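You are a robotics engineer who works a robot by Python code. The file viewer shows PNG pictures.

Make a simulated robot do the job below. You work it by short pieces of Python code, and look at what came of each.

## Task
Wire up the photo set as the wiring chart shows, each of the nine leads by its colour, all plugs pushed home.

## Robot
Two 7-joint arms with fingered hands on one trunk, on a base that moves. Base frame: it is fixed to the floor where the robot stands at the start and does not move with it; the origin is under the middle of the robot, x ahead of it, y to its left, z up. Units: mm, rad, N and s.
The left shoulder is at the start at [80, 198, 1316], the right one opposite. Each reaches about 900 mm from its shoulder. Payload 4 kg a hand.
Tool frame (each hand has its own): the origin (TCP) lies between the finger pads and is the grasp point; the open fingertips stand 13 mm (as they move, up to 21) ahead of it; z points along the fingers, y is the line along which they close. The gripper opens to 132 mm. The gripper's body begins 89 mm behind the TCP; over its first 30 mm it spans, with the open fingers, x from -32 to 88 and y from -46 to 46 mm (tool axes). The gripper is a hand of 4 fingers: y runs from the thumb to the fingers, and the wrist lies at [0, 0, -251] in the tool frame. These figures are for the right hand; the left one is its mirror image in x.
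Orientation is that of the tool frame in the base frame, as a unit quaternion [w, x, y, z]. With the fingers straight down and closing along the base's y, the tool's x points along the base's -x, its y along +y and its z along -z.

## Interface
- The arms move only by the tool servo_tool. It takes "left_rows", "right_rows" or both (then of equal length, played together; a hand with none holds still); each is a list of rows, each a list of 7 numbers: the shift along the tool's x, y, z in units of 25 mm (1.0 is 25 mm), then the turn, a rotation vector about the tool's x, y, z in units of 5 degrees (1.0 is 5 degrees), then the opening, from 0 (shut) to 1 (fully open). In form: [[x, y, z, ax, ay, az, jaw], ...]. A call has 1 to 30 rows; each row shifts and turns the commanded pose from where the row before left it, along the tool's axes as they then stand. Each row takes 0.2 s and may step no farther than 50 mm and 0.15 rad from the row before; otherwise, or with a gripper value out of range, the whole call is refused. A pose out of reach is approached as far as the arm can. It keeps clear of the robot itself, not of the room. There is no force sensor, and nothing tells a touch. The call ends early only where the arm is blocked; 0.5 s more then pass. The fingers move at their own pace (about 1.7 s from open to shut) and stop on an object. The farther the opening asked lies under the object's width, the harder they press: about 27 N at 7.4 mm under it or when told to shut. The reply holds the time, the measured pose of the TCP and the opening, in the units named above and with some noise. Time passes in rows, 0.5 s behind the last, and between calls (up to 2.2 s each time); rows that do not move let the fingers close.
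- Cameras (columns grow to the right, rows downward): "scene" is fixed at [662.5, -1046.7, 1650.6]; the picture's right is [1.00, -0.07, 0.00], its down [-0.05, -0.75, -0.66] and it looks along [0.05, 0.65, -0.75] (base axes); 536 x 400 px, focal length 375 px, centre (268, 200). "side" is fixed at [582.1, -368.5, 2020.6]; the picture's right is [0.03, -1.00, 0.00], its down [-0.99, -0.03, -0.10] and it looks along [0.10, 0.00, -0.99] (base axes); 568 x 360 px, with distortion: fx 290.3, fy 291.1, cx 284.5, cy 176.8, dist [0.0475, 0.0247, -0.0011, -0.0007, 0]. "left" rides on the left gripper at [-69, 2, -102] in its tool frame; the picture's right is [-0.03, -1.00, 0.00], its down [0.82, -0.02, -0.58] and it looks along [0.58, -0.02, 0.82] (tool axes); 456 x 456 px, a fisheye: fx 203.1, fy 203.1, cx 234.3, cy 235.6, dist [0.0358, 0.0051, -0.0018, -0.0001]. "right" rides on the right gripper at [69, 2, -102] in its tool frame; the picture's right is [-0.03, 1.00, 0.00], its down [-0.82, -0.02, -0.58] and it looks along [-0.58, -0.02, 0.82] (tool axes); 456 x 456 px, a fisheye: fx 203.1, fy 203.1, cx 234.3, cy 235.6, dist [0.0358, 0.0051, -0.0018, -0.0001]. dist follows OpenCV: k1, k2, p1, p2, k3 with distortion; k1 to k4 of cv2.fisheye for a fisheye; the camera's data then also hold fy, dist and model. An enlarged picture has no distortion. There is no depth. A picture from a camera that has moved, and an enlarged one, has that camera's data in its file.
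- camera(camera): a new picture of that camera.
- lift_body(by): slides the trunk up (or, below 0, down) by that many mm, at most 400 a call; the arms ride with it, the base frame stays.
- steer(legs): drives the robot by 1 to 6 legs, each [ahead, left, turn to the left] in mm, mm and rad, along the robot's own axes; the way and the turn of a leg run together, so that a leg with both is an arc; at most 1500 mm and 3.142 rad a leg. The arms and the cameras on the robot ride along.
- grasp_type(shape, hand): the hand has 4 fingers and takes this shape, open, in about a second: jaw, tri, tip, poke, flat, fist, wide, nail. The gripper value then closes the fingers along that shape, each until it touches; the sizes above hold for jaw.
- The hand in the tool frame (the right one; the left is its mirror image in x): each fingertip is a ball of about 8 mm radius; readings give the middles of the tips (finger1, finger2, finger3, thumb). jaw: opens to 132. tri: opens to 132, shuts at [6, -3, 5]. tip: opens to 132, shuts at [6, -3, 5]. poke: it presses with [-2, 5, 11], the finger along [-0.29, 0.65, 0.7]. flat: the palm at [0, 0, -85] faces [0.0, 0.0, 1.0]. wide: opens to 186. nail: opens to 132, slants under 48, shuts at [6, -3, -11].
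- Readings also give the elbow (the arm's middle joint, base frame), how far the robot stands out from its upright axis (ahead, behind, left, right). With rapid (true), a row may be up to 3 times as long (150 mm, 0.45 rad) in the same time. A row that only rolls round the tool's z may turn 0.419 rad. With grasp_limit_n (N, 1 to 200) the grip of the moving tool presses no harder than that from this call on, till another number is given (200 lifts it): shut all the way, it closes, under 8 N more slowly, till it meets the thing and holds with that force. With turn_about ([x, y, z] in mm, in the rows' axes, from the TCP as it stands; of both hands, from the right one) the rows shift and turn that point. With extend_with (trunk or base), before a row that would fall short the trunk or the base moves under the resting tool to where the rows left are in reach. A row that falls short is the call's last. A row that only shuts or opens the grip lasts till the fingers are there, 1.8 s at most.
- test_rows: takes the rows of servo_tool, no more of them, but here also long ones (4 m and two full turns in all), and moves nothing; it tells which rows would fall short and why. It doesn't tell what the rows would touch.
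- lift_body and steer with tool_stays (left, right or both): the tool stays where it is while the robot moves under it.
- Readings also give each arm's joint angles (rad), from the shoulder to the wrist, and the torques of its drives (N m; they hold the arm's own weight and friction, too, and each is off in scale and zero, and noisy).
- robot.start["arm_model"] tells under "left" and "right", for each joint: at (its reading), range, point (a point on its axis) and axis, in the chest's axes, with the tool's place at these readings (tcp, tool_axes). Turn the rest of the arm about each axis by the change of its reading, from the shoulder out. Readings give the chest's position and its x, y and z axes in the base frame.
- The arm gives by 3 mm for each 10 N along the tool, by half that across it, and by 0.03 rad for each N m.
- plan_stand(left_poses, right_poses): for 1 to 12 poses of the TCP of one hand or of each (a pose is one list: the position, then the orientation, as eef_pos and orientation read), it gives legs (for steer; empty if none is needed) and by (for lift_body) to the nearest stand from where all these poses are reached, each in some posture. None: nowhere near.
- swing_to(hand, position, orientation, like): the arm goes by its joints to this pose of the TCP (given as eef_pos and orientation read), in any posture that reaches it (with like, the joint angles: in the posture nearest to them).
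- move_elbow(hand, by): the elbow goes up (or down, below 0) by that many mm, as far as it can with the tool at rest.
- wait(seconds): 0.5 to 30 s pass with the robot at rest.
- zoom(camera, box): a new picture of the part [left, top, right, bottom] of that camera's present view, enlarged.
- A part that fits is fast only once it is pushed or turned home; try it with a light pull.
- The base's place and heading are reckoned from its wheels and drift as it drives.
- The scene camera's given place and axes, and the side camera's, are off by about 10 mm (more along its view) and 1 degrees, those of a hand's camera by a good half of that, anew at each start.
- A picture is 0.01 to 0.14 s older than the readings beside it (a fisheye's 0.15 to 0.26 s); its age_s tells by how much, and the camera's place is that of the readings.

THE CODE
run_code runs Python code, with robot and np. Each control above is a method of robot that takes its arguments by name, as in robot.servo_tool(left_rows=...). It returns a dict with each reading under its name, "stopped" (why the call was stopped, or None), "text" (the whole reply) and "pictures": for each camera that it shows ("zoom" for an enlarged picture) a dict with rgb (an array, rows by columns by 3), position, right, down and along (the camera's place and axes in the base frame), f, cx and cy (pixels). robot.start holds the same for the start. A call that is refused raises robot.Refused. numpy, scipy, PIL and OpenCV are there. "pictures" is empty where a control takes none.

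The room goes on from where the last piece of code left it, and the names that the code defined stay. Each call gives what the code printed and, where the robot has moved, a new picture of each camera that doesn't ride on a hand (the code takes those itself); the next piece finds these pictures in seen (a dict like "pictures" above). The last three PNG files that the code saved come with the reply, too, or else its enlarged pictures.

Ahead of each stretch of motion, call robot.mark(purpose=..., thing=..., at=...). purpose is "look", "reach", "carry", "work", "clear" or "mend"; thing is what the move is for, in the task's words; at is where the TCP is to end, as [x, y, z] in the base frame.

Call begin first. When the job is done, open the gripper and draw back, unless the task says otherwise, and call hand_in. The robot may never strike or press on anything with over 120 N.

Request:
begin()

```text
The code runs in /workdir/runs/start0.
t: 0.0
left_eef_pos: [388.5, -7.9, 974.5]
left_orientation: [-0.001, 0.0, 1.0, 0.001]
left_finger_gap: 131.7
left_shape: jaw
left_fingertips: [[-18.3, 74.3, 4.9], [17.6, 73.8, 5.1], [18.3, -74.0, 4.9], [-17.0, -73.9, 5.5]]
left_joint angles: [-0.585, -0.506, 1.548, 1.018, 1.857, 2.85, -2.272]
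left_joint torques: [-0.02, 8.72, 13.86, 5.7, 0.11, -0.14, 0.07]
left_elbow: [148.5, 152.6, 1115.3]
right_eef_pos: [337.2, -759.8, 972.0]
right_orientation: [-0.001, -0.001, 1.0, 0.0]
right_finger_gap: 132.2
right_shape: jaw
right_fingertips: [[17.6, 74.0, 4.8], [-18.2, 73.5, 4.5], [-18.0, -74.1, 5.5], [17.6, -73.5, 4.5]]
right_joint angles: [1.141, 1.127, -0.14, 0.848, 2.286, 2.323, -0.426]
right_joint torques: [-0.42, 21.25, 12.5, 5.37, -0.06, 0.29, -0.06]
right_elbow: [210.7, -483.2, 1182.9]
trunk travel left (down, up): [-725.0, 115.0]
robot x, y, heading: [0.4, -2.4, -0.004]
stands out: [483.0, 275.0, 319.0, 843.0]
chest position: [1.6, -2.7, 1315.2]
chest axes: [[1.0, 0.0, -0.0016], [0.0, 1.0, 0.0023], [0.0016, -0.0023, 1.0]]
at 0 s; pictures: scene, side
```

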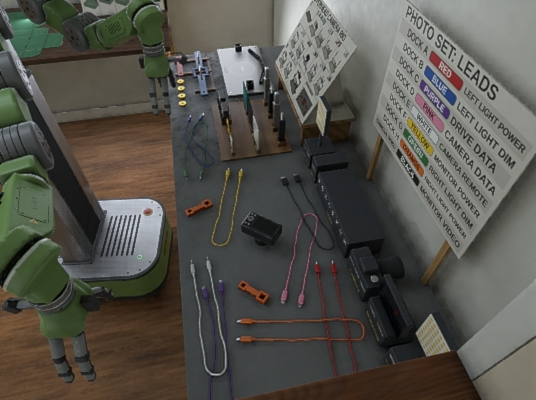

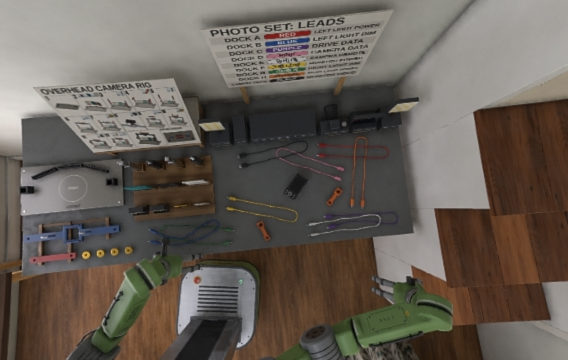

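```python
from PIL import Image
import os
def save(p,name,scale=1):
    im=Image.fromarray(p['rgb'])
    if scale!=1: im=im.resize((int(im.width*scale),int(im.height*scale)),Image.LANCZOS)
    im.save(name)
print(robot.start.keys())
print(robot.start['arm_model'])
r=robot.zoom(camera='scene',box=[365,0,536,260]); save(r['pictures']['zoom'],'a.png'); print({k:v for k,v in r['pictures']['zoom'].items() if k!='rgb'},r['pictures']['zoom']['rgb'].shape)
r=robot.zoom(camera='scene',box=[280,90,470,380]); save(r['pictures']['zoom'],'b.png')
r=robot.zoom(camera='side',box=[190,85,430,250]); save(r['pictures']['zoom'],'c.png')
```

```text
dict_keys(['stopped', 'text', 't', 'left_eef_pos', 'left_orientation', 'left_finger_gap', 'left_shape', 'left_fingertips', 'left_joint angles', 'left_joint torques', 'left_elbow', 'right_eef_pos', 'right_orientation', 'right_finger_gap', 'right_shape', 'right_fingertips', 'right_joint angles', 'right_joint torques', 'right_elbow', 'trunk travel left (down, up)', 'robot x, y, heading', 'stands out', 'chest position', 'chest axes', 'pictures', 'arm_model'])
{'left': {'at': [-0.58434, -0.50649, 1.54758, 1.0184, 1.85633, 2.85082, -2.2719], 'range': [[-1.8675, 1.8675], [-1.15192, 2.16421], [-0.45379, 1.65806], [0.03491, 2.56563], [-2.86234, 2.86234], [-2.86234, 2.86234], [-3.00197, 3.00197]], 'point': [[77.7, 200.8, 99.9], [77.9, 200.6, -0.2], [10.2, 245.2, -147.3], [146.3, 155.0, -200.6], [232.3, 98.2, -186.3], [384.9, -2.7, -88.5], [385.1, -2.9, -158.5]], 'axis': [[-0.0016, 0.0023, 1.0], [-0.5517, -0.834, 0.001], [-0.5517, -0.834, 0.001], [-0.5517, -0.834, 0.001], [-0.7357, 0.4861, -0.4717], [-0.5598, 0.6634, 0.4965], [-0.0023, 0.0036, 1.0]], 'slides': [False, False, False, False, False, False, False], 'tcp': [385.5, -3.6, -339.8], 'tool_axes': [[-1.0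, -0.0001, -0.0023], [-0.0001, 1.0, -0.0036], [0.0023, -0.0036, -1.0]]}, 'right': {'at': [1.14162, 1.12696, -0.13893, 0.8491, 2.28586, 2.32216, -0.42673], 'range': [[-1.8675, 1.8675], [-1.15192, 2.16421], [-0.45379, 1.65806], [0.03491, 2.56563], [-2.86234, 2.86234], [-2.86234, 2.86234], [-3.00197, 3.00197]], 'point': [[77.7, -194.3, 100.8], [77.9, -194.5, 0.7], [141.1, -332.6, -71.0], [207.8, -478.3, -132.9], [250.9, -572.6, -141.7], [334.1, -754.5, -86.5], [334.3, -754.7, -156.5]], 'axis': [[0.0016, -0.0023, -1.0], [-0.9093, -0.416, -0.0005], [-0.9093, -0.416, -0.0005], [-0.9093, -0.416, -0.0005], [0.4009, -0.8767, 0.2659], [0.7894, -0.3602, -0.497], [0.0023, -0.0036, -1.0]], 'slides': [False, False, False, False, False, False, False], 'tcp': [334.7, -755.4, -337.8], 'tool_axes': [[-1.0, 0.0, -0.0023], [0.0, 1.0, -0.0036], [0.0023, -0.0036, -1.0]]}}
{'position': array([  662.5, -1046.7,  1650.6]), 'right': array([ 0.9974, -0.0723,  0.    ]), 'down': array([-0.0545, -0.7526, -0.6563]), 'along': array([ 0.0474,  0.6545, -0.7545]), 'f': 577.1, 'cx': 123.7, 'cy': 307.7, 'age_s': 0.067} (400, 536, 3)
at 0 s; pictures: a.png, b.png, c.png
```

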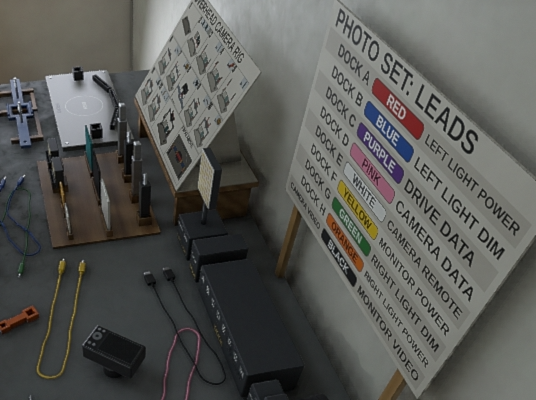

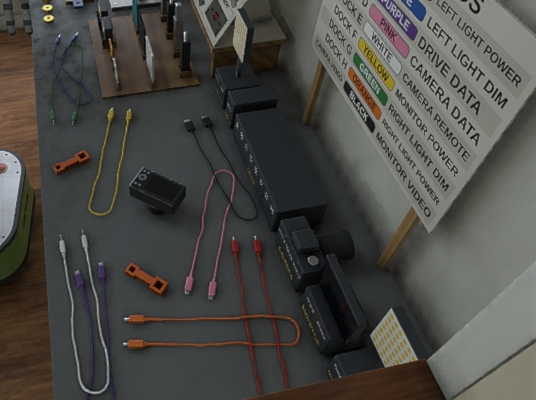

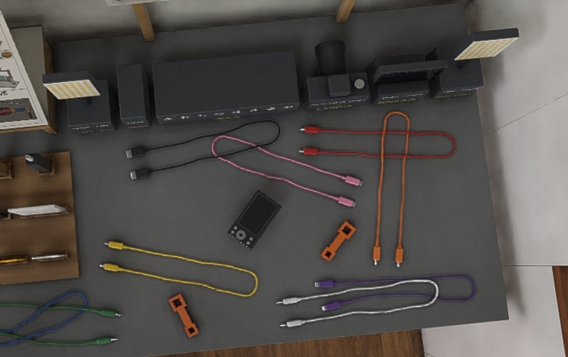

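```python
r=robot.zoom(camera='scene',box=[390,50,520,250]); save(r['pictures']['zoom'],'a.png',2)
r=robot.zoom(camera='side',box=[198,105,298,165]); save(r['pictures']['zoom'],'b.png',2)
r=robot.zoom(camera='side',box=[300,90,410,160]); save(r['pictures']['zoom'],'c.png',2)
```

```text
at 0 s; pictures: a.png, b.png, c.png
```

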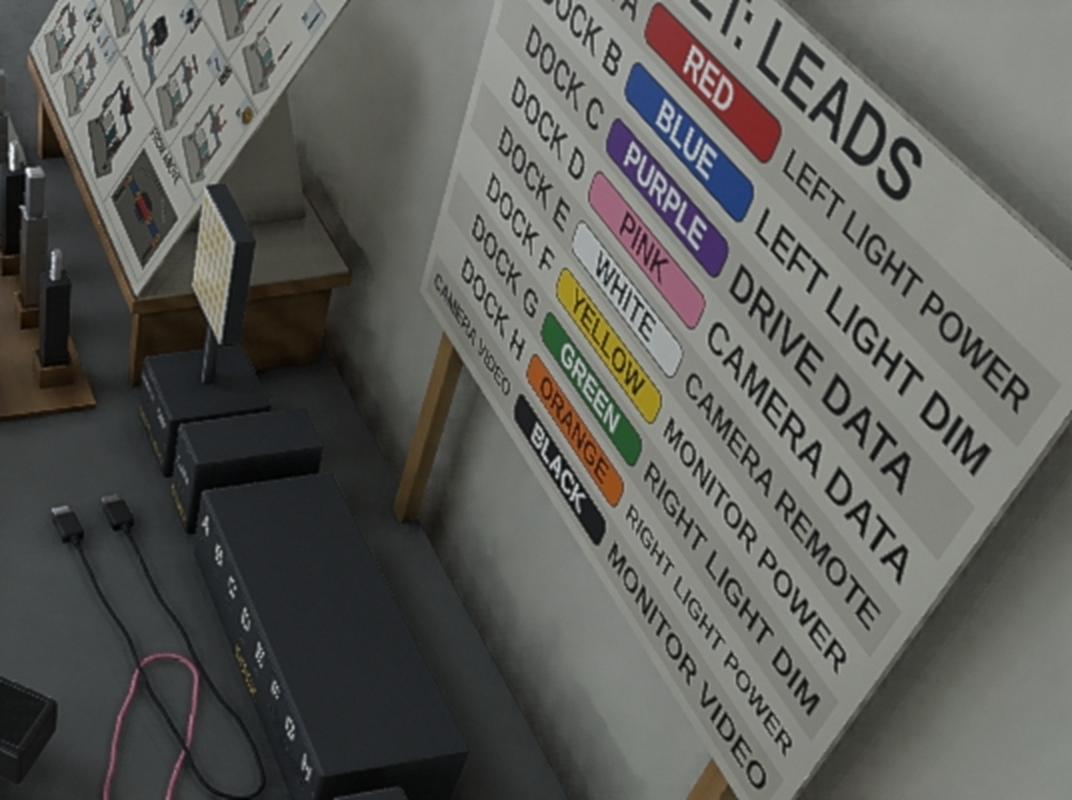

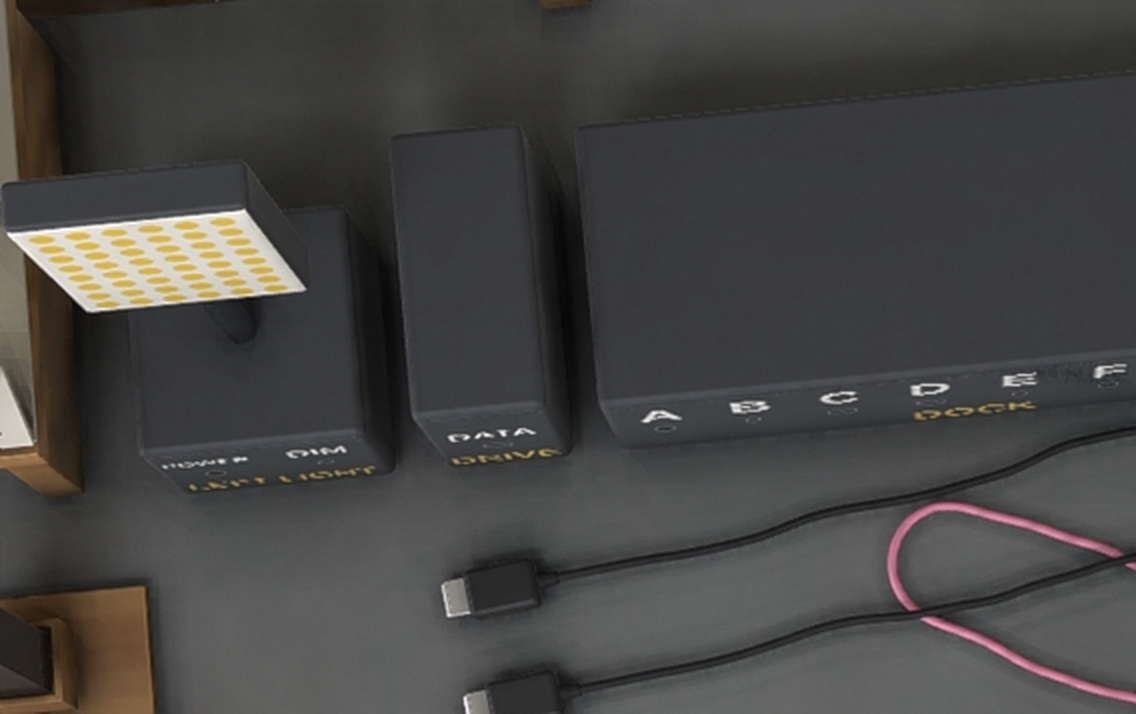

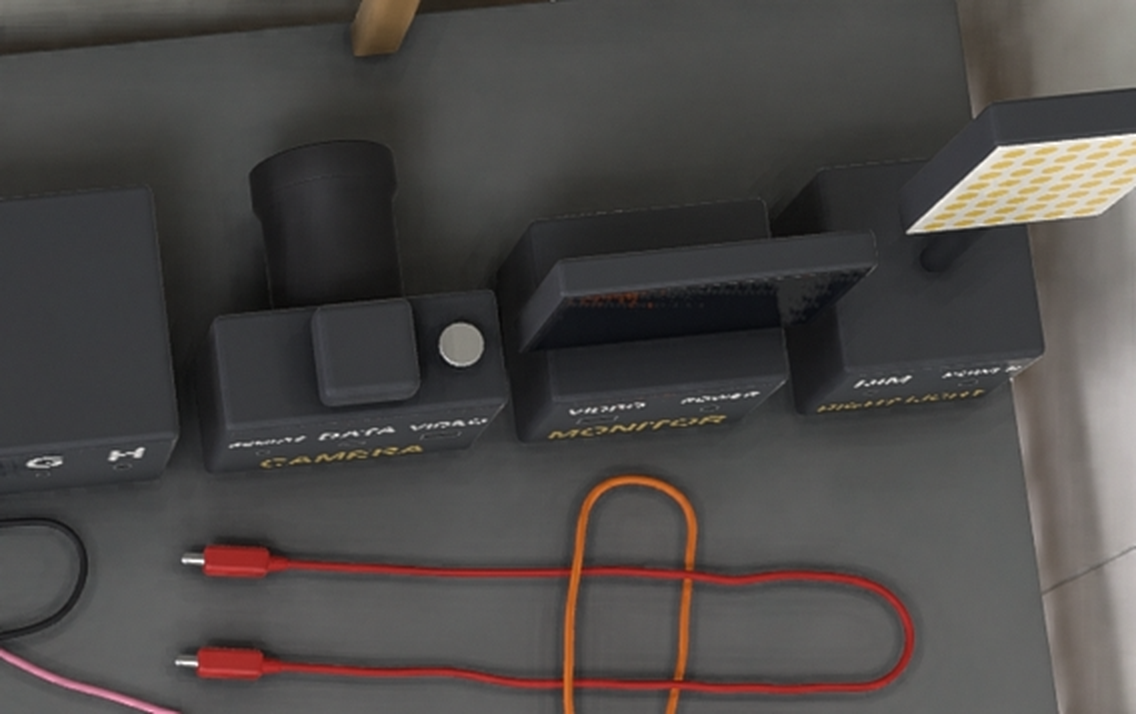

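```python
r=robot.camera(camera='left'); save(r['pictures']['left'],'a.png',2); print({k:v for k,v in r['pictures']['left'].items() if k!='rgb'})
r=robot.camera(camera='right'); save(r['pictures']['right'],'b.png',2)
r=robot.camera(camera='side'); save(r['pictures']['side'],'c.png',2); print({k:v for k,v in r['pictures']['side'].items() if k!='rgb'})
print(r['text'])
```

```text
{'position': array([ 458.8,   -7.9, 1076.8]), 'right': array([ 0.0257, -0.9997, -0.0025]), 'down': array([-0.8159, -0.0224,  0.5778]), 'along': array([-0.5777, -0.0128, -0.8162]), 'f': 203.1, 'cx': 234.3, 'cy': 235.6, 'fy': 203.1, 'dist': array([ 0.0358,  0.0051, -0.0018, -0.0001]), 'model': 'fisheye', 'age_s': 0.204}
{'position': array([ 582.1, -368.5, 2020.6]), 'right': array([ 0.0302, -0.9995,  0.    ]), 'down': array([-0.9945, -0.03  , -0.1002]), 'along': array([ 0.1002,  0.003 , -0.995 ]), 'f': 290.3, 'cx': 284.5, 'cy': 176.8, 'fy': 291.1, 'dist': array([ 0.0475,  0.0247, -0.0011, -0.0007,  0.    ]), 'model': 'radial', 'age_s': 0.114}
taken
at 0 s; pictures: a.png, b.png, c.png
```

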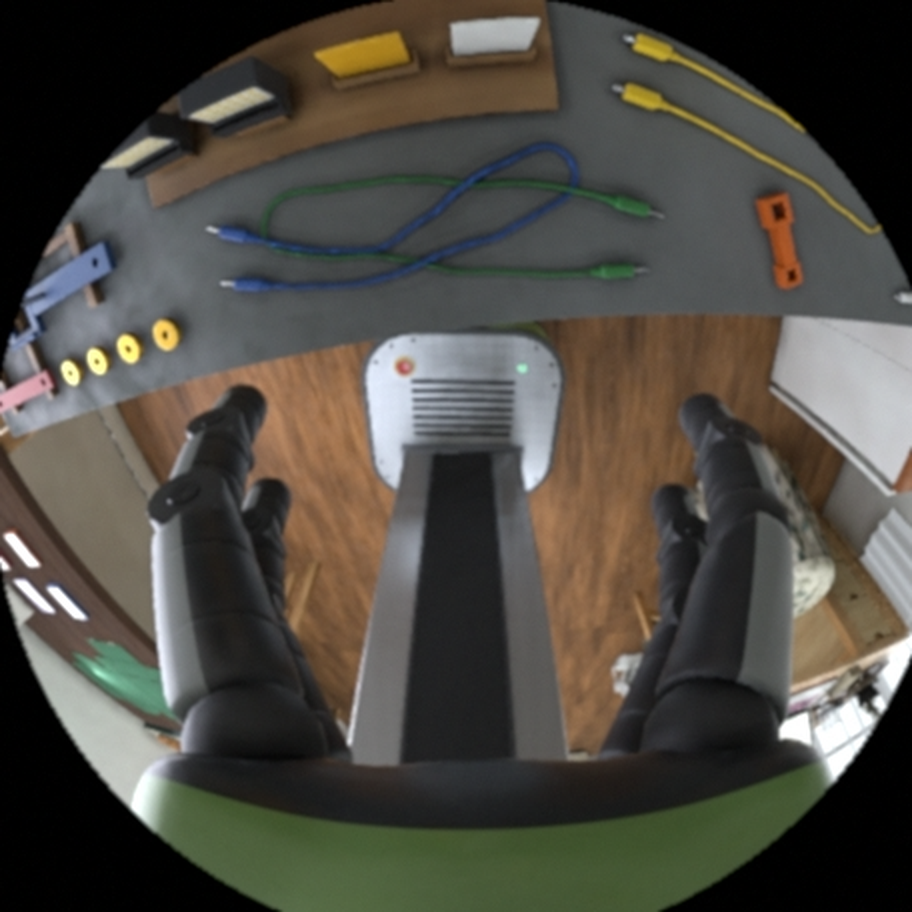

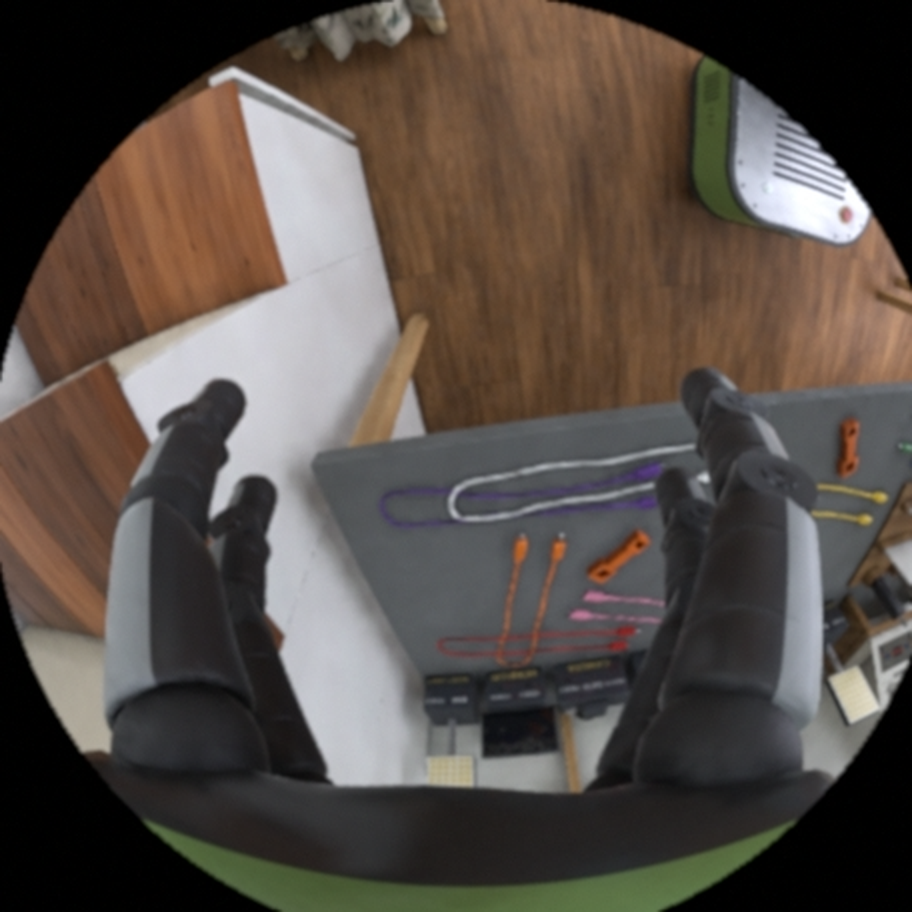

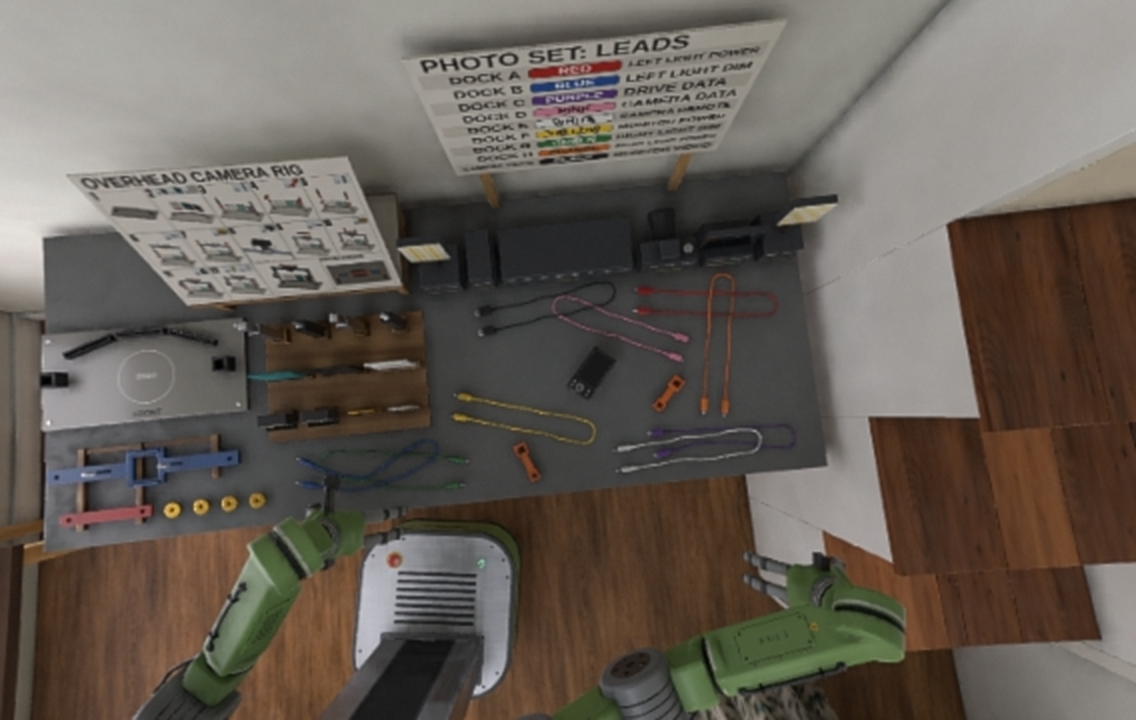

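```python
import cv2, pickle
from scipy.spatial.transform import Rotation as Rot
from scipy.optimize import least_squares
np.set_printoptions(precision=2,suppress=True,linewidth=160)
def Rc(p): 
    M=np.array([p['right'],p['down'],p['along']],float).T
    U,S,Vt=np.linalg.svd(M); return U@Vt
def ray_c(p,uv):
    uv=np.array(uv,float).reshape(-1,1,2)
    K=np.array([[p['f'],0,p['cx']],[0,p.get('fy',p['f']),p['cy']],[0,0,1]])
    if p.get('model')=='fisheye':
        m=(uv[:,0]-[p['cx'],p['cy']])/[p['f'],p.get('fy',p['f'])]
        td=np.linalg.norm(m,axis=1); t=td.copy(); k=p['dist']
        for i in range(20): t=td/(1+k[0]*t**2+k[1]*t**4+k[2]*t**6+k[3]*t**8)
        d=np.c_[m/np.maximum(td,1e-9)[:,None]*np.sin(t)[:,None],np.cos(t)]
    else:
        n=cv2.undistortPoints(uv,K,np.array(p['dist'],float) if 'dist' in p else None)[:,0]
        d=np.c_[n,np.ones(len(n))]; d/=np.linalg.norm(d,axis=1)[:,None]
    return d
def proj_c(p,X):
    X=np.array(X,float).reshape(-1,3)
    f=np.array([p['f'],p.get('fy',p['f'])]); c=np.array([p['cx'],p['cy']])
    if p.get('model')=='fisheye':
        r=np.linalg.norm(X[:,:2],axis=1); t=np.arctan2(r,X[:,2]); k=p['dist']
        td=t*(1+k[0]*t**2+k[1]*t**4+k[2]*t**6+k[3]*t**8)
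        return X[:,:2]/np.maximum(r,1e-9)[:,None]*td[:,None]*f+c
    n=X[:,:2]/X[:,2:]
    if 'dist' in p:
        k1,k2,p1,p2,k3=p['dist']; r2=(n**2).sum(1); x,y=n.T
        s=1+k1*r2+k2*r2**2+k3*r2**3
        n=np.c_[x*s+2*p1*x*y+p2*(r2+2*x*x),y*s+p1*(r2+2*y*y)+2*p2*x*y]
    return n*f+c
def ray(p,uv): return ray_c(p,uv)@Rc(p).T
def proj(p,X): return proj_c(p,(np.array(X,float).reshape(-1,3)-p['position'])@Rc(p))
def onz(p,uv,z):
    d=ray(p,uv); o=np.array(p['position']); return o+d*((z-o[2])/d[:,2])[:,None]
def tri(obs):
    A=np.zeros((3,3));b=np.zeros(3)
    for p,uv in obs:
        d=ray(p,uv)[0]; M=np.eye(3)-np.outer(d,d); A+=M; b+=M@p['position']
    X=np.linalg.solve(A,b)
    return X,[float(np.linalg.norm(np.cross(X-p['position'],ray(p,uv)[0]))) for p,uv in obs]
P0={c:robot.camera(camera=c)['pictures'][c] for c in ['scene','side','left','right']}
def Z(cam,box):
    return robot.zoom(camera=cam,box=[float(b) for b in box])['pictures']['zoom']
z1=Z('left',[250,0,400,150]); print({k:v for k,v in z1.items() if k!='rgb'},z1['rgb'].shape); save(z1,'a.png',2)
z2=Z('side',[140,180,260,256]); print({k:v for k,v in z2.items() if k!='rgb'},z2['rgb'].shape); save(z2,'b.png',2)
z3=Z('scene',[160,100,290,197]); save(z3,'c.png',2)
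```

```text
{'position': array([ 458.8,   -7.9, 1076.8]), 'right': array([ 0.03, -1.  , -0.  ]), 'down': array([-0.82, -0.02,  0.58]), 'along': array([-0.58, -0.01, -0.82]), 'f': 221.1, 'cx': -18.2, 'cy': 473.9, 'age_s': 0.204} (456, 456, 3)
{'position': array([ 582.1, -368.5, 2020.6]), 'right': array([ 0.03, -1.  ,  0.  ]), 'down': array([-0.99, -0.03, -0.1 ]), 'along': array([ 0.1 ,  0.  , -0.99]), 'f': 1373.5, 'cx': 678.7, 'cy': -15.3, 'age_s': 0.114} (357, 568, 3)
at 0 s; pictures: a.png, b.png, c.png
```

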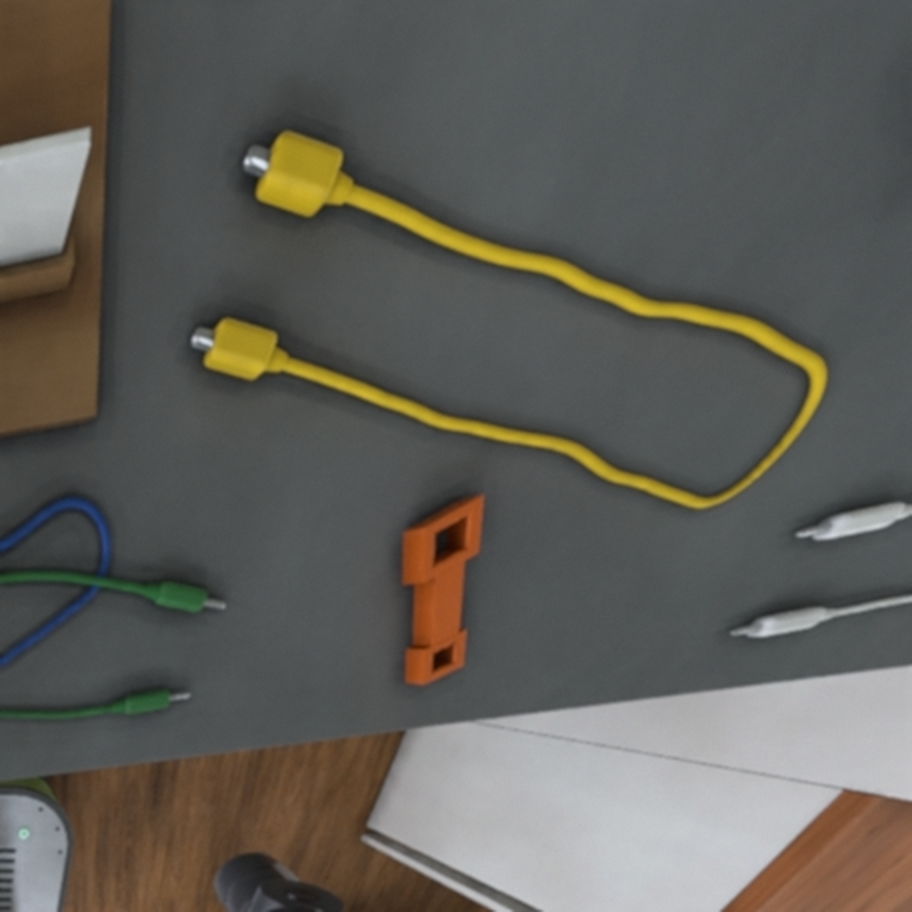

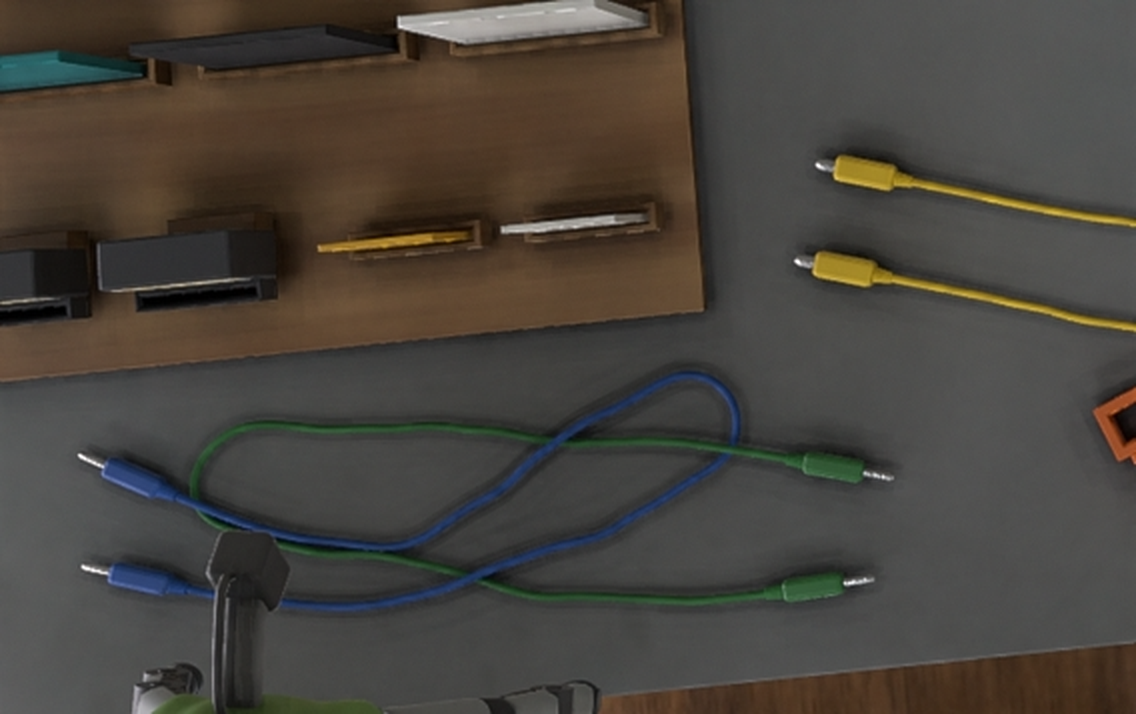

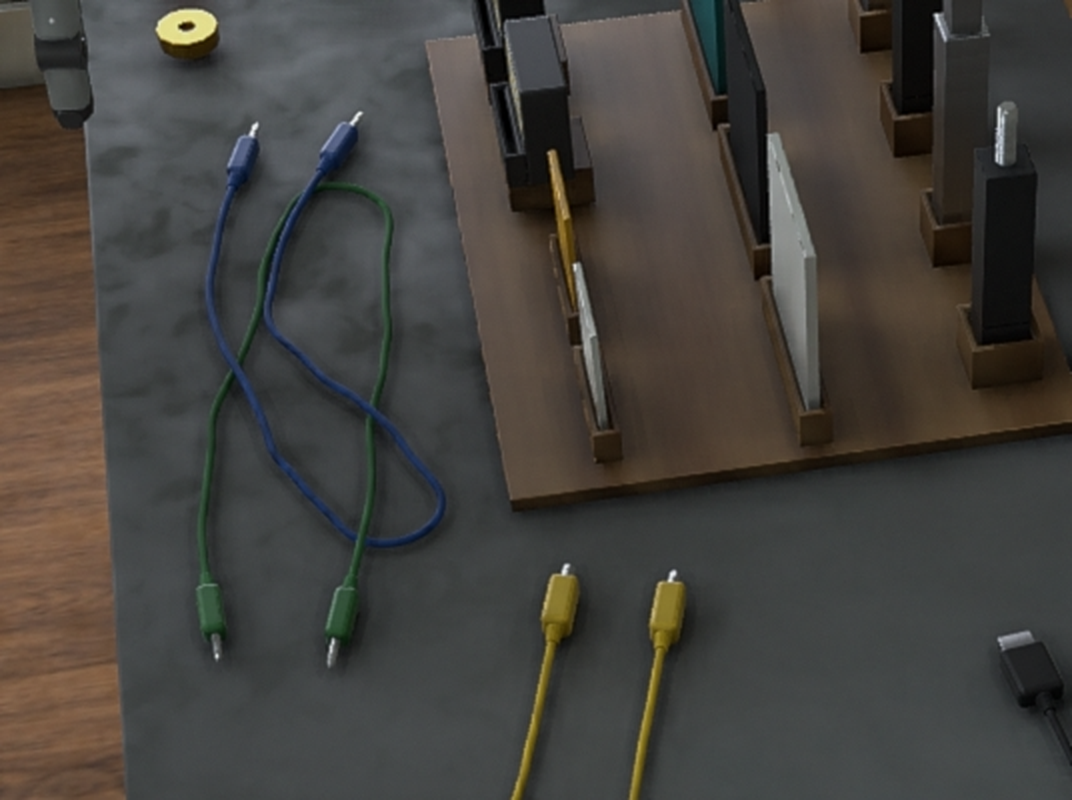

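```python
h=lambda u,v:((u+0.5)/2-0.5,(v+0.5)/2-0.5)
pts={'y1':[(z1,h(245,160)),(z2,h(816,165)),(z3,h(673,572))],
'y2':[(z1,h(192,340)),(z2,h(795,261)),(z3,h(567,566))],
'g1':[(z1,h(226,605)),(z2,h(893,478)),(z3,h(331,665))],
'g2':[(z1,h(190,695)),(z2,h(874,579)),(z3,h(218,659))],
'board':[(z1,h(97,414)),(z2,h(703,311)),(z3,h(511,501))]}
for k,o in pts.items():
    print(k,tri(o),tri(o[1:])[0],tri([o[0],o[2]])[0])
z4=Z('side',[300,180,420,256]); save(z4,'a.png',2)
z5=Z('side',[290,130,400,200]); save(z5,'b.png',2)
z6=Z('scene',[180,250,380,400]); save(z6,'c.png',2)
```

```text
y1 (array([ 623.75, -116.15,  743.47]), [3.910818618790188, 11.582078208906056, 15.06189808576649]) [ 625.41 -115.36  744.33] [ 630.62 -116.39  740.77]
y2 (array([ 578.85, -108.89,  743.45]), [4.9367703441102675, 11.22360298080359, 15.729547613332638]) [ 581.02 -107.57  743.56] [ 585.09 -109.23  741.07]
g1 (array([ 482.09, -159.44,  745.95]), [5.1090059408995, 11.733828284171516, 16.599977949524824]) [ 484.08 -156.95  742.57] [ 488.   -160.07  744.85]
g2 (array([ 436.13, -152.78,  746.86]), [5.445679078962073, 11.295152324068052, 16.615664839084637]) [ 438.14 -150.33  742.92] [ 441.8  -153.07  746.42]
board (array([554.83, -68.35, 744.73]), [5.312324163355665, 11.377100702718202, 16.107354041153872]) [557.07 -66.31 743.92] [560.99 -68.62 742.17]
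at 0 s; pictures: a.png, b.png, c.png
```

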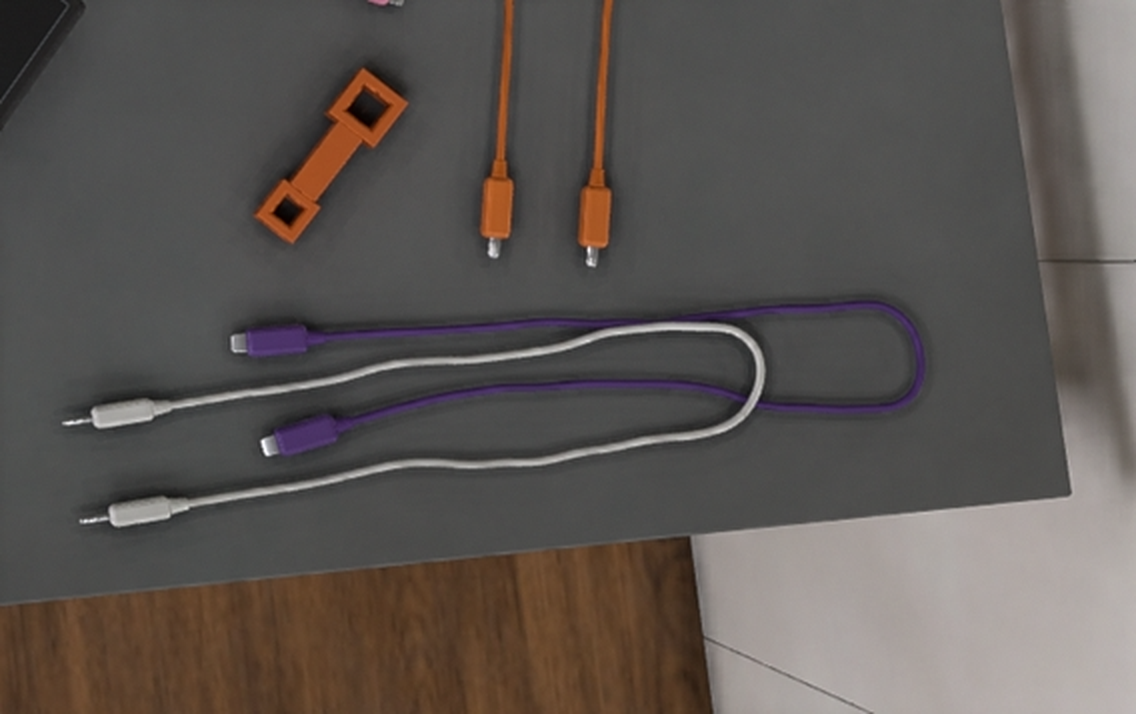

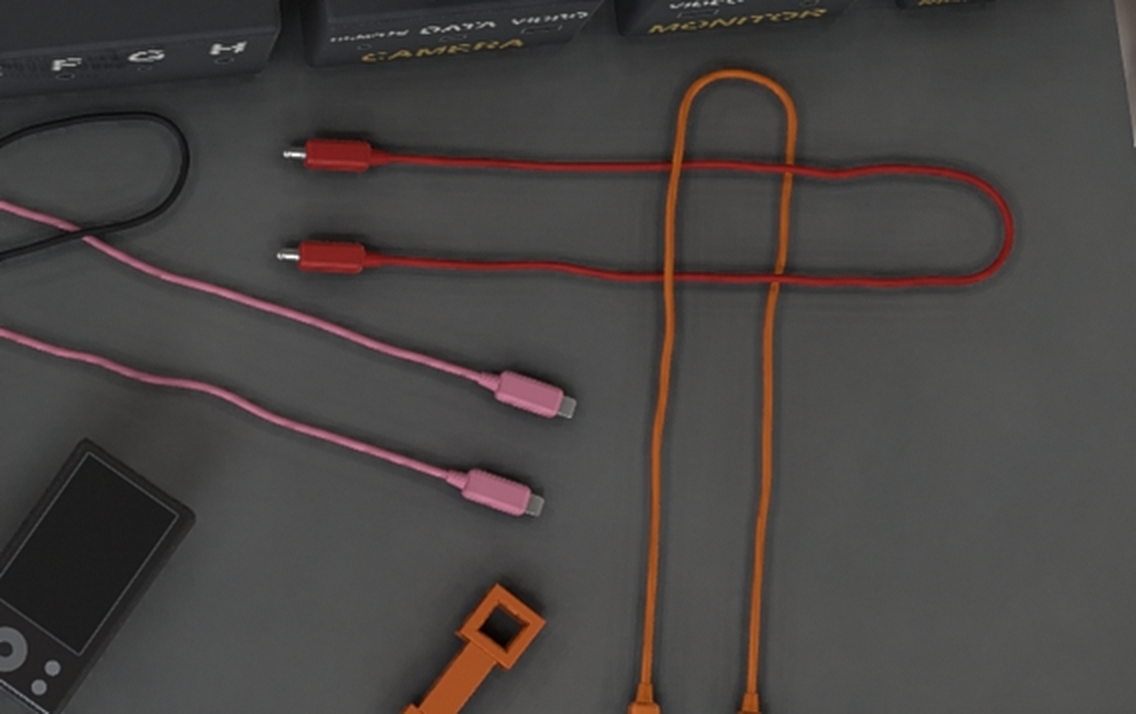

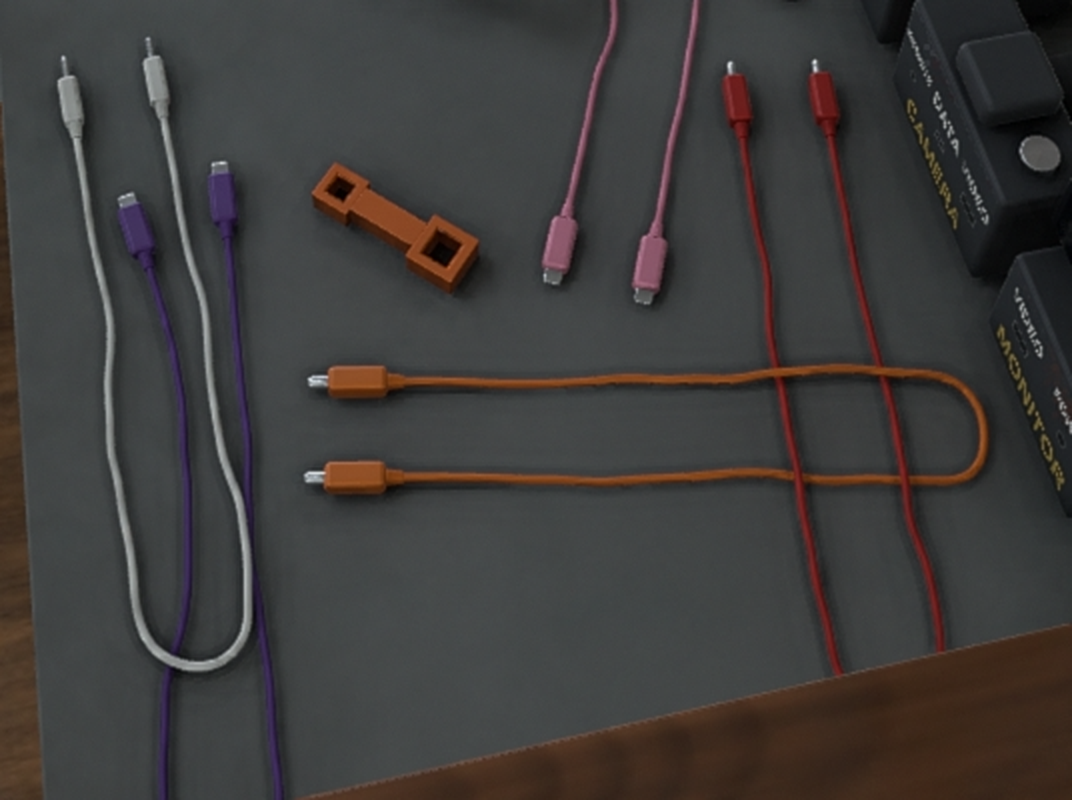

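```python
z7=Z('right',[240,215,340,315]); save(z7,'a.png',2)
z8=Z('right',[200,280,330,410]); save(z8,'b.png',2)
z9=Z('left',[90,60,250,220]); save(z9,'c.png',2)
```

```text
at 0 s; pictures: a.png, b.png, c.png
```

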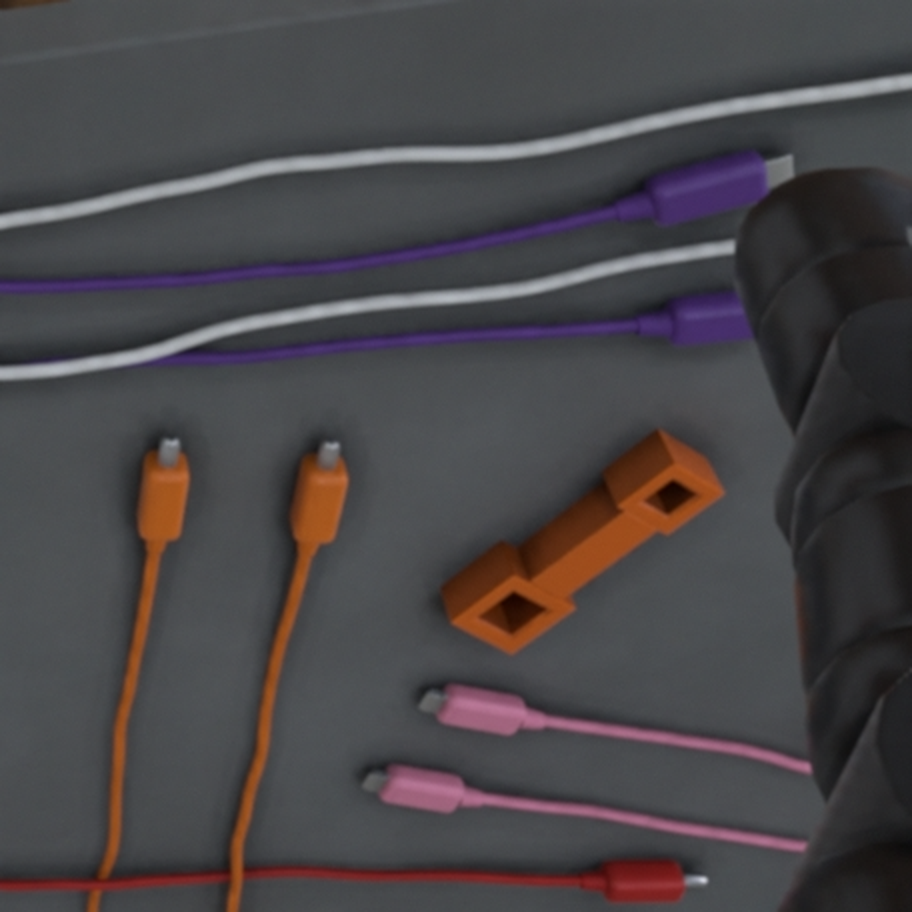

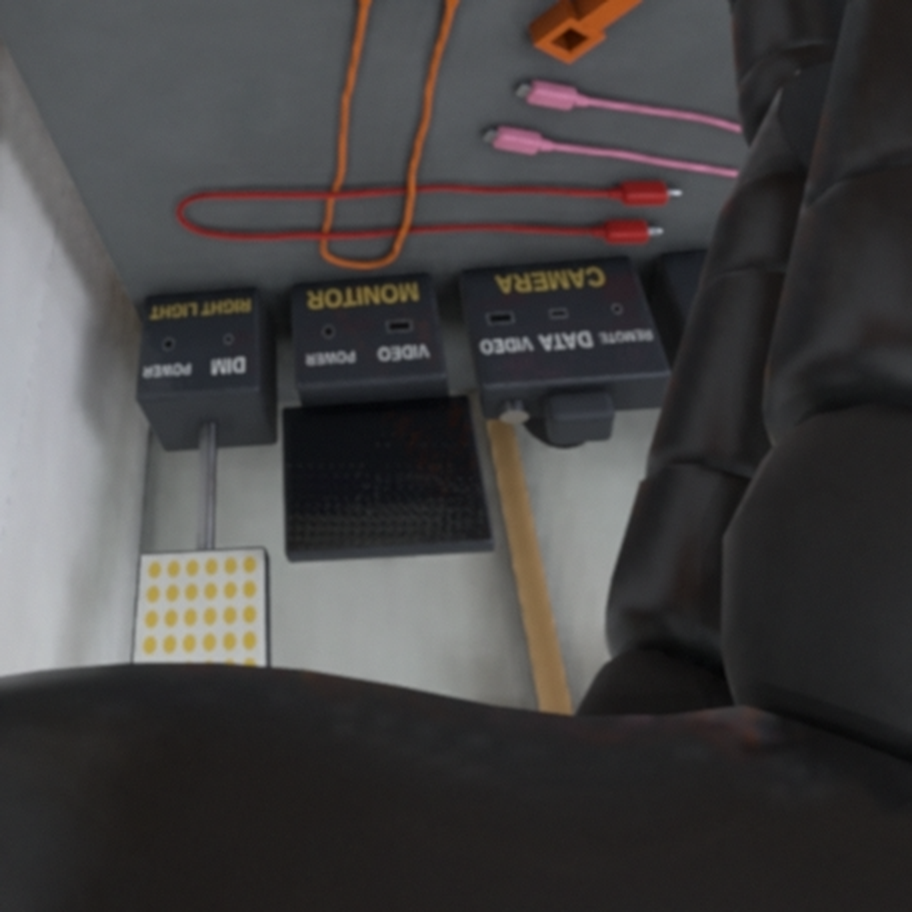

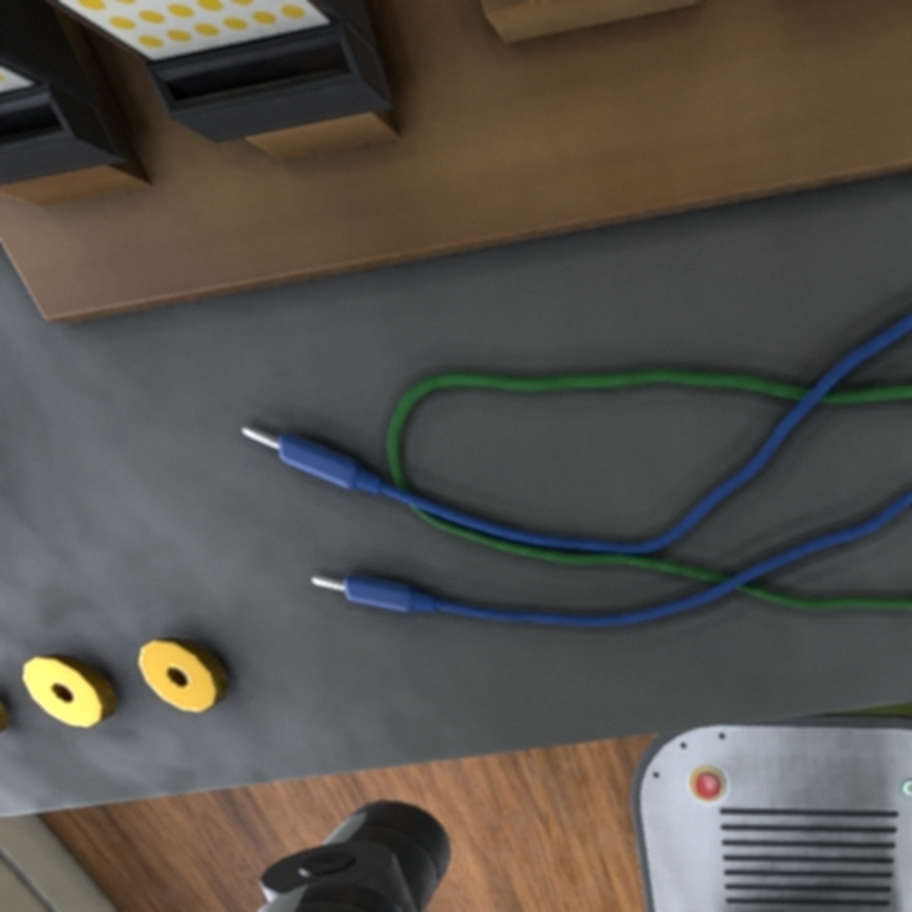

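```python
for z,c in [(z1,'left'),(z9,'left'),(z7,'right'),(z8,'right'),(z2,'side'),(z4,'side'),(z5,'side'),(z3,'scene'),(z6,'scene')]: z['cam']=c
pts.update({
'o1':[(z4,h(494,257)),(z6,h(308,381)),(z7,h(330,444))],
'o2':[(z4,h(592,266)),(z6,h(305,478)),(z7,h(170,441))],
'k1':[(z5,h(575,408)),(z6,h(644,301)),(z7,h(367,779))],
'k2':[(z5,h(543,506)),(z6,h(553,281)),(z7,h(422,700))],
'r2':[(z5,h(277,255)),(z6,h(730,62)),(z7,h(707,881)),(z8,h(681,192))],
'r1':[(z5,h(284,155)),(z6,h(815,60)),(z8,h(662,231))],
'p2':[(z4,h(262,447)),(z6,h(126,195)),(z7,h(793,166))],
'w1':[(z4,h(63,423)),(z6,h(148,38)),(z1,h(796,535))],
'w2':[(z4,h(79,521)),(z6,h(64,56)),(z1,h(731,633))],
'b1':[(z2,h(79,456)),(z3,h(361,113)),(z9,h(243,430))],
'b2':[(z2,h(82,567)),(z3,h(255,123)),(z9,h(312,580))],
'board2':[(z3,h(426,41)),(z9,h(47,319))],
's_camvid':[(z5,h(543,29)),(z6,h(968,208)),(z8,h(500,318))],
's_camdata':[(z5,h(454,37)),(z6,h(940,141)),(z8,h(558,313))],
's_camrem':[(z5,h(365,46)),(z6,h(913,76)),(z8,h(617,309))],
's_monvid':[(z5,h(699,13)),(z6,h(1020,339)),(z8,h(399,326))],
'button':[(z6,h(1039,153)),(z8,h(513,415))],
})
cams=['left','right','side','scene']; names=list(pts)
def corr(p,d):
    q=dict(p); R=Rc(p); R2=R@Rot.from_rotvec(d[3:]).as_matrix()
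    q['position']=np.array(p['position'])+R@d[:3]; q['right'],q['down'],q['along']=R2.T; return q
X0=np.array([tri(pts[n])[0] for n in names])
def res(v):
    D=v[:24].reshape(4,6); zt=v[24]; X=v[25:].reshape(-1,3); out=[]
    for n,x in zip(names,X):
        for p,uv in pts[n]:
            out+=list((proj(corr(p,D[cams.index(p['cam'])]),x)[0]-uv)/0.8)
        if len(n)==2: out.append((x[2]-zt)/1.0)
    for i,c in enumerate(cams):
        s=0.55 if i<2 else 1
        out+=list(D[i,:3]/(np.array([6,6,10])*s))+list(D[i,3:]/(0.012*s))
    return np.array(out)
sol=least_squares(res,np.r_[np.zeros(24),743,X0.ravel()],x_scale='jac')
DC=dict(zip(cams,sol.x[:24].reshape(4,6))); print({k:(v[:3],np.degrees(v[3:])) for k,v in DC.items()},sol.x[24],sol.cost,len(sol.fun))
for n,x in zip(names,sol.x[25:].reshape(-1,3)): print(n,x)
```

```text
{'left': (array([-1.25,  0.18,  1.65]), array([-0.18,  0.02,  0.34])), 'right': (array([-0.09,  1.75,  5.09]), array([-0.23, -0.13, -0.1 ])), 'side': (array([ 4.11, -1.03,  2.37]), array([ 0.21, -0.22, -0.63])), 'scene': (array([-7.74, -2.3 , -7.7 ]), array([-0.22, -0.66, -0.18]))} 745.6190256735533 12.043125824134291 169
y1 [ 615.3  -117.14  745.94]
y2 [ 570.48 -110.15  745.51]
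g1 [ 474.38 -161.22  745.59]
g2 [ 428.2  -154.93  745.62]
board [546.4  -70.06 747.13]
o1 [ 595.5  -660.68  746.57]
o2 [ 593.46 -705.81  746.41]
k1 [ 757.34 -630.19  744.76]
k2 [ 714.36 -617.48  744.92]
r2 [ 818.85 -500.31  745.79]
r1 [ 863.28 -501.96  745.73]
p2 [ 504.18 -556.45  745.06]
w1 [ 511.44 -465.    745.27]
w2 [ 467.63 -473.72  745.67]
b1 [468.26 212.25 745.46]
b2 [418.19 206.25 746.  ]
board2 [497.84 265.61 747.6 ]
s_camvid [ 915.63 -607.43  775.89]
s_camdata [ 910.58 -569.84  775.13]
s_camrem [ 905.02 -532.14  775.31]
s_monvid [ 925.17 -673.96  775.68]
button [ 940.81 -605.97  823.76]
at 0 s; pictures: none, as the robot has not moved
```

```python
def ZC(cam,box):
    z=Z(cam,box); z['cam']=cam; return corr(z,DC[cam])
def tiles():
    T=[]
    for x0 in (130,225,320):
        for y0 in (85,140,195):
            T.append(ZC('side',[x0,y0,x0+100,y0+63]))
    return T
def topmap(T,xr=(380,1080),yr=(-1000,300),z=744,s=1.2,grid=True):
    xs=np.arange(xr[1],xr[0],-1/s); ys=np.arange(yr[1],yr[0],-1/s)
    XX,YY=np.meshgrid(xs,ys,indexing='ij'); W=np.c_[XX.ravel(),YY.ravel(),np.full(XX.size,z)]
    out=np.zeros(XX.shape+(3,),np.uint8)
    for p in T:
        uv=proj(p,W).reshape(XX.shape+(2,)).astype(np.float32); H,Wd=p['rgb'].shape[:2]
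        ok=(uv[...,0]>1)&(uv[...,0]<Wd-2)&(uv[...,1]>1)&(uv[...,1]<H-2)
        im=cv2.remap(p['rgb'],uv[...,0],uv[...,1],cv2.INTER_LINEAR); out[ok]=im[ok]
    out=(255*(out/255.)**0.7).astype(np.uint8)
    if grid:
        for x in range(int(np.ceil(xr[0]/100))*100,int(xr[1]),100):
            r=int((xr[1]-x)*s); out[r,::4]=(0,255,255); cv2.putText(out,str(x),(2,r-2),0,0.45,(0,255,255),1)
        for y in range(int(np.ceil(yr[0]/100))*100+0,int(yr[1]),100):
            c=min(int((yr[1]-y)*s),out.shape[1]-1); out[::4,c]=(0,255,255); cv2.putText(out,str(y),(c+2,12),0,0.45,(0,255,255),1)
    return out
T0=tiles(); Image.fromarray(topmap(T0)).save('a.png')
z10=ZC('scene',[300,120,380,260]); save(z10,'b.png',2)
z11=ZC('side',[240,115,330,150]); save(z11,'c.png',2)
```

```text
at 0 s; pictures: a.png, b.png, c.png
```

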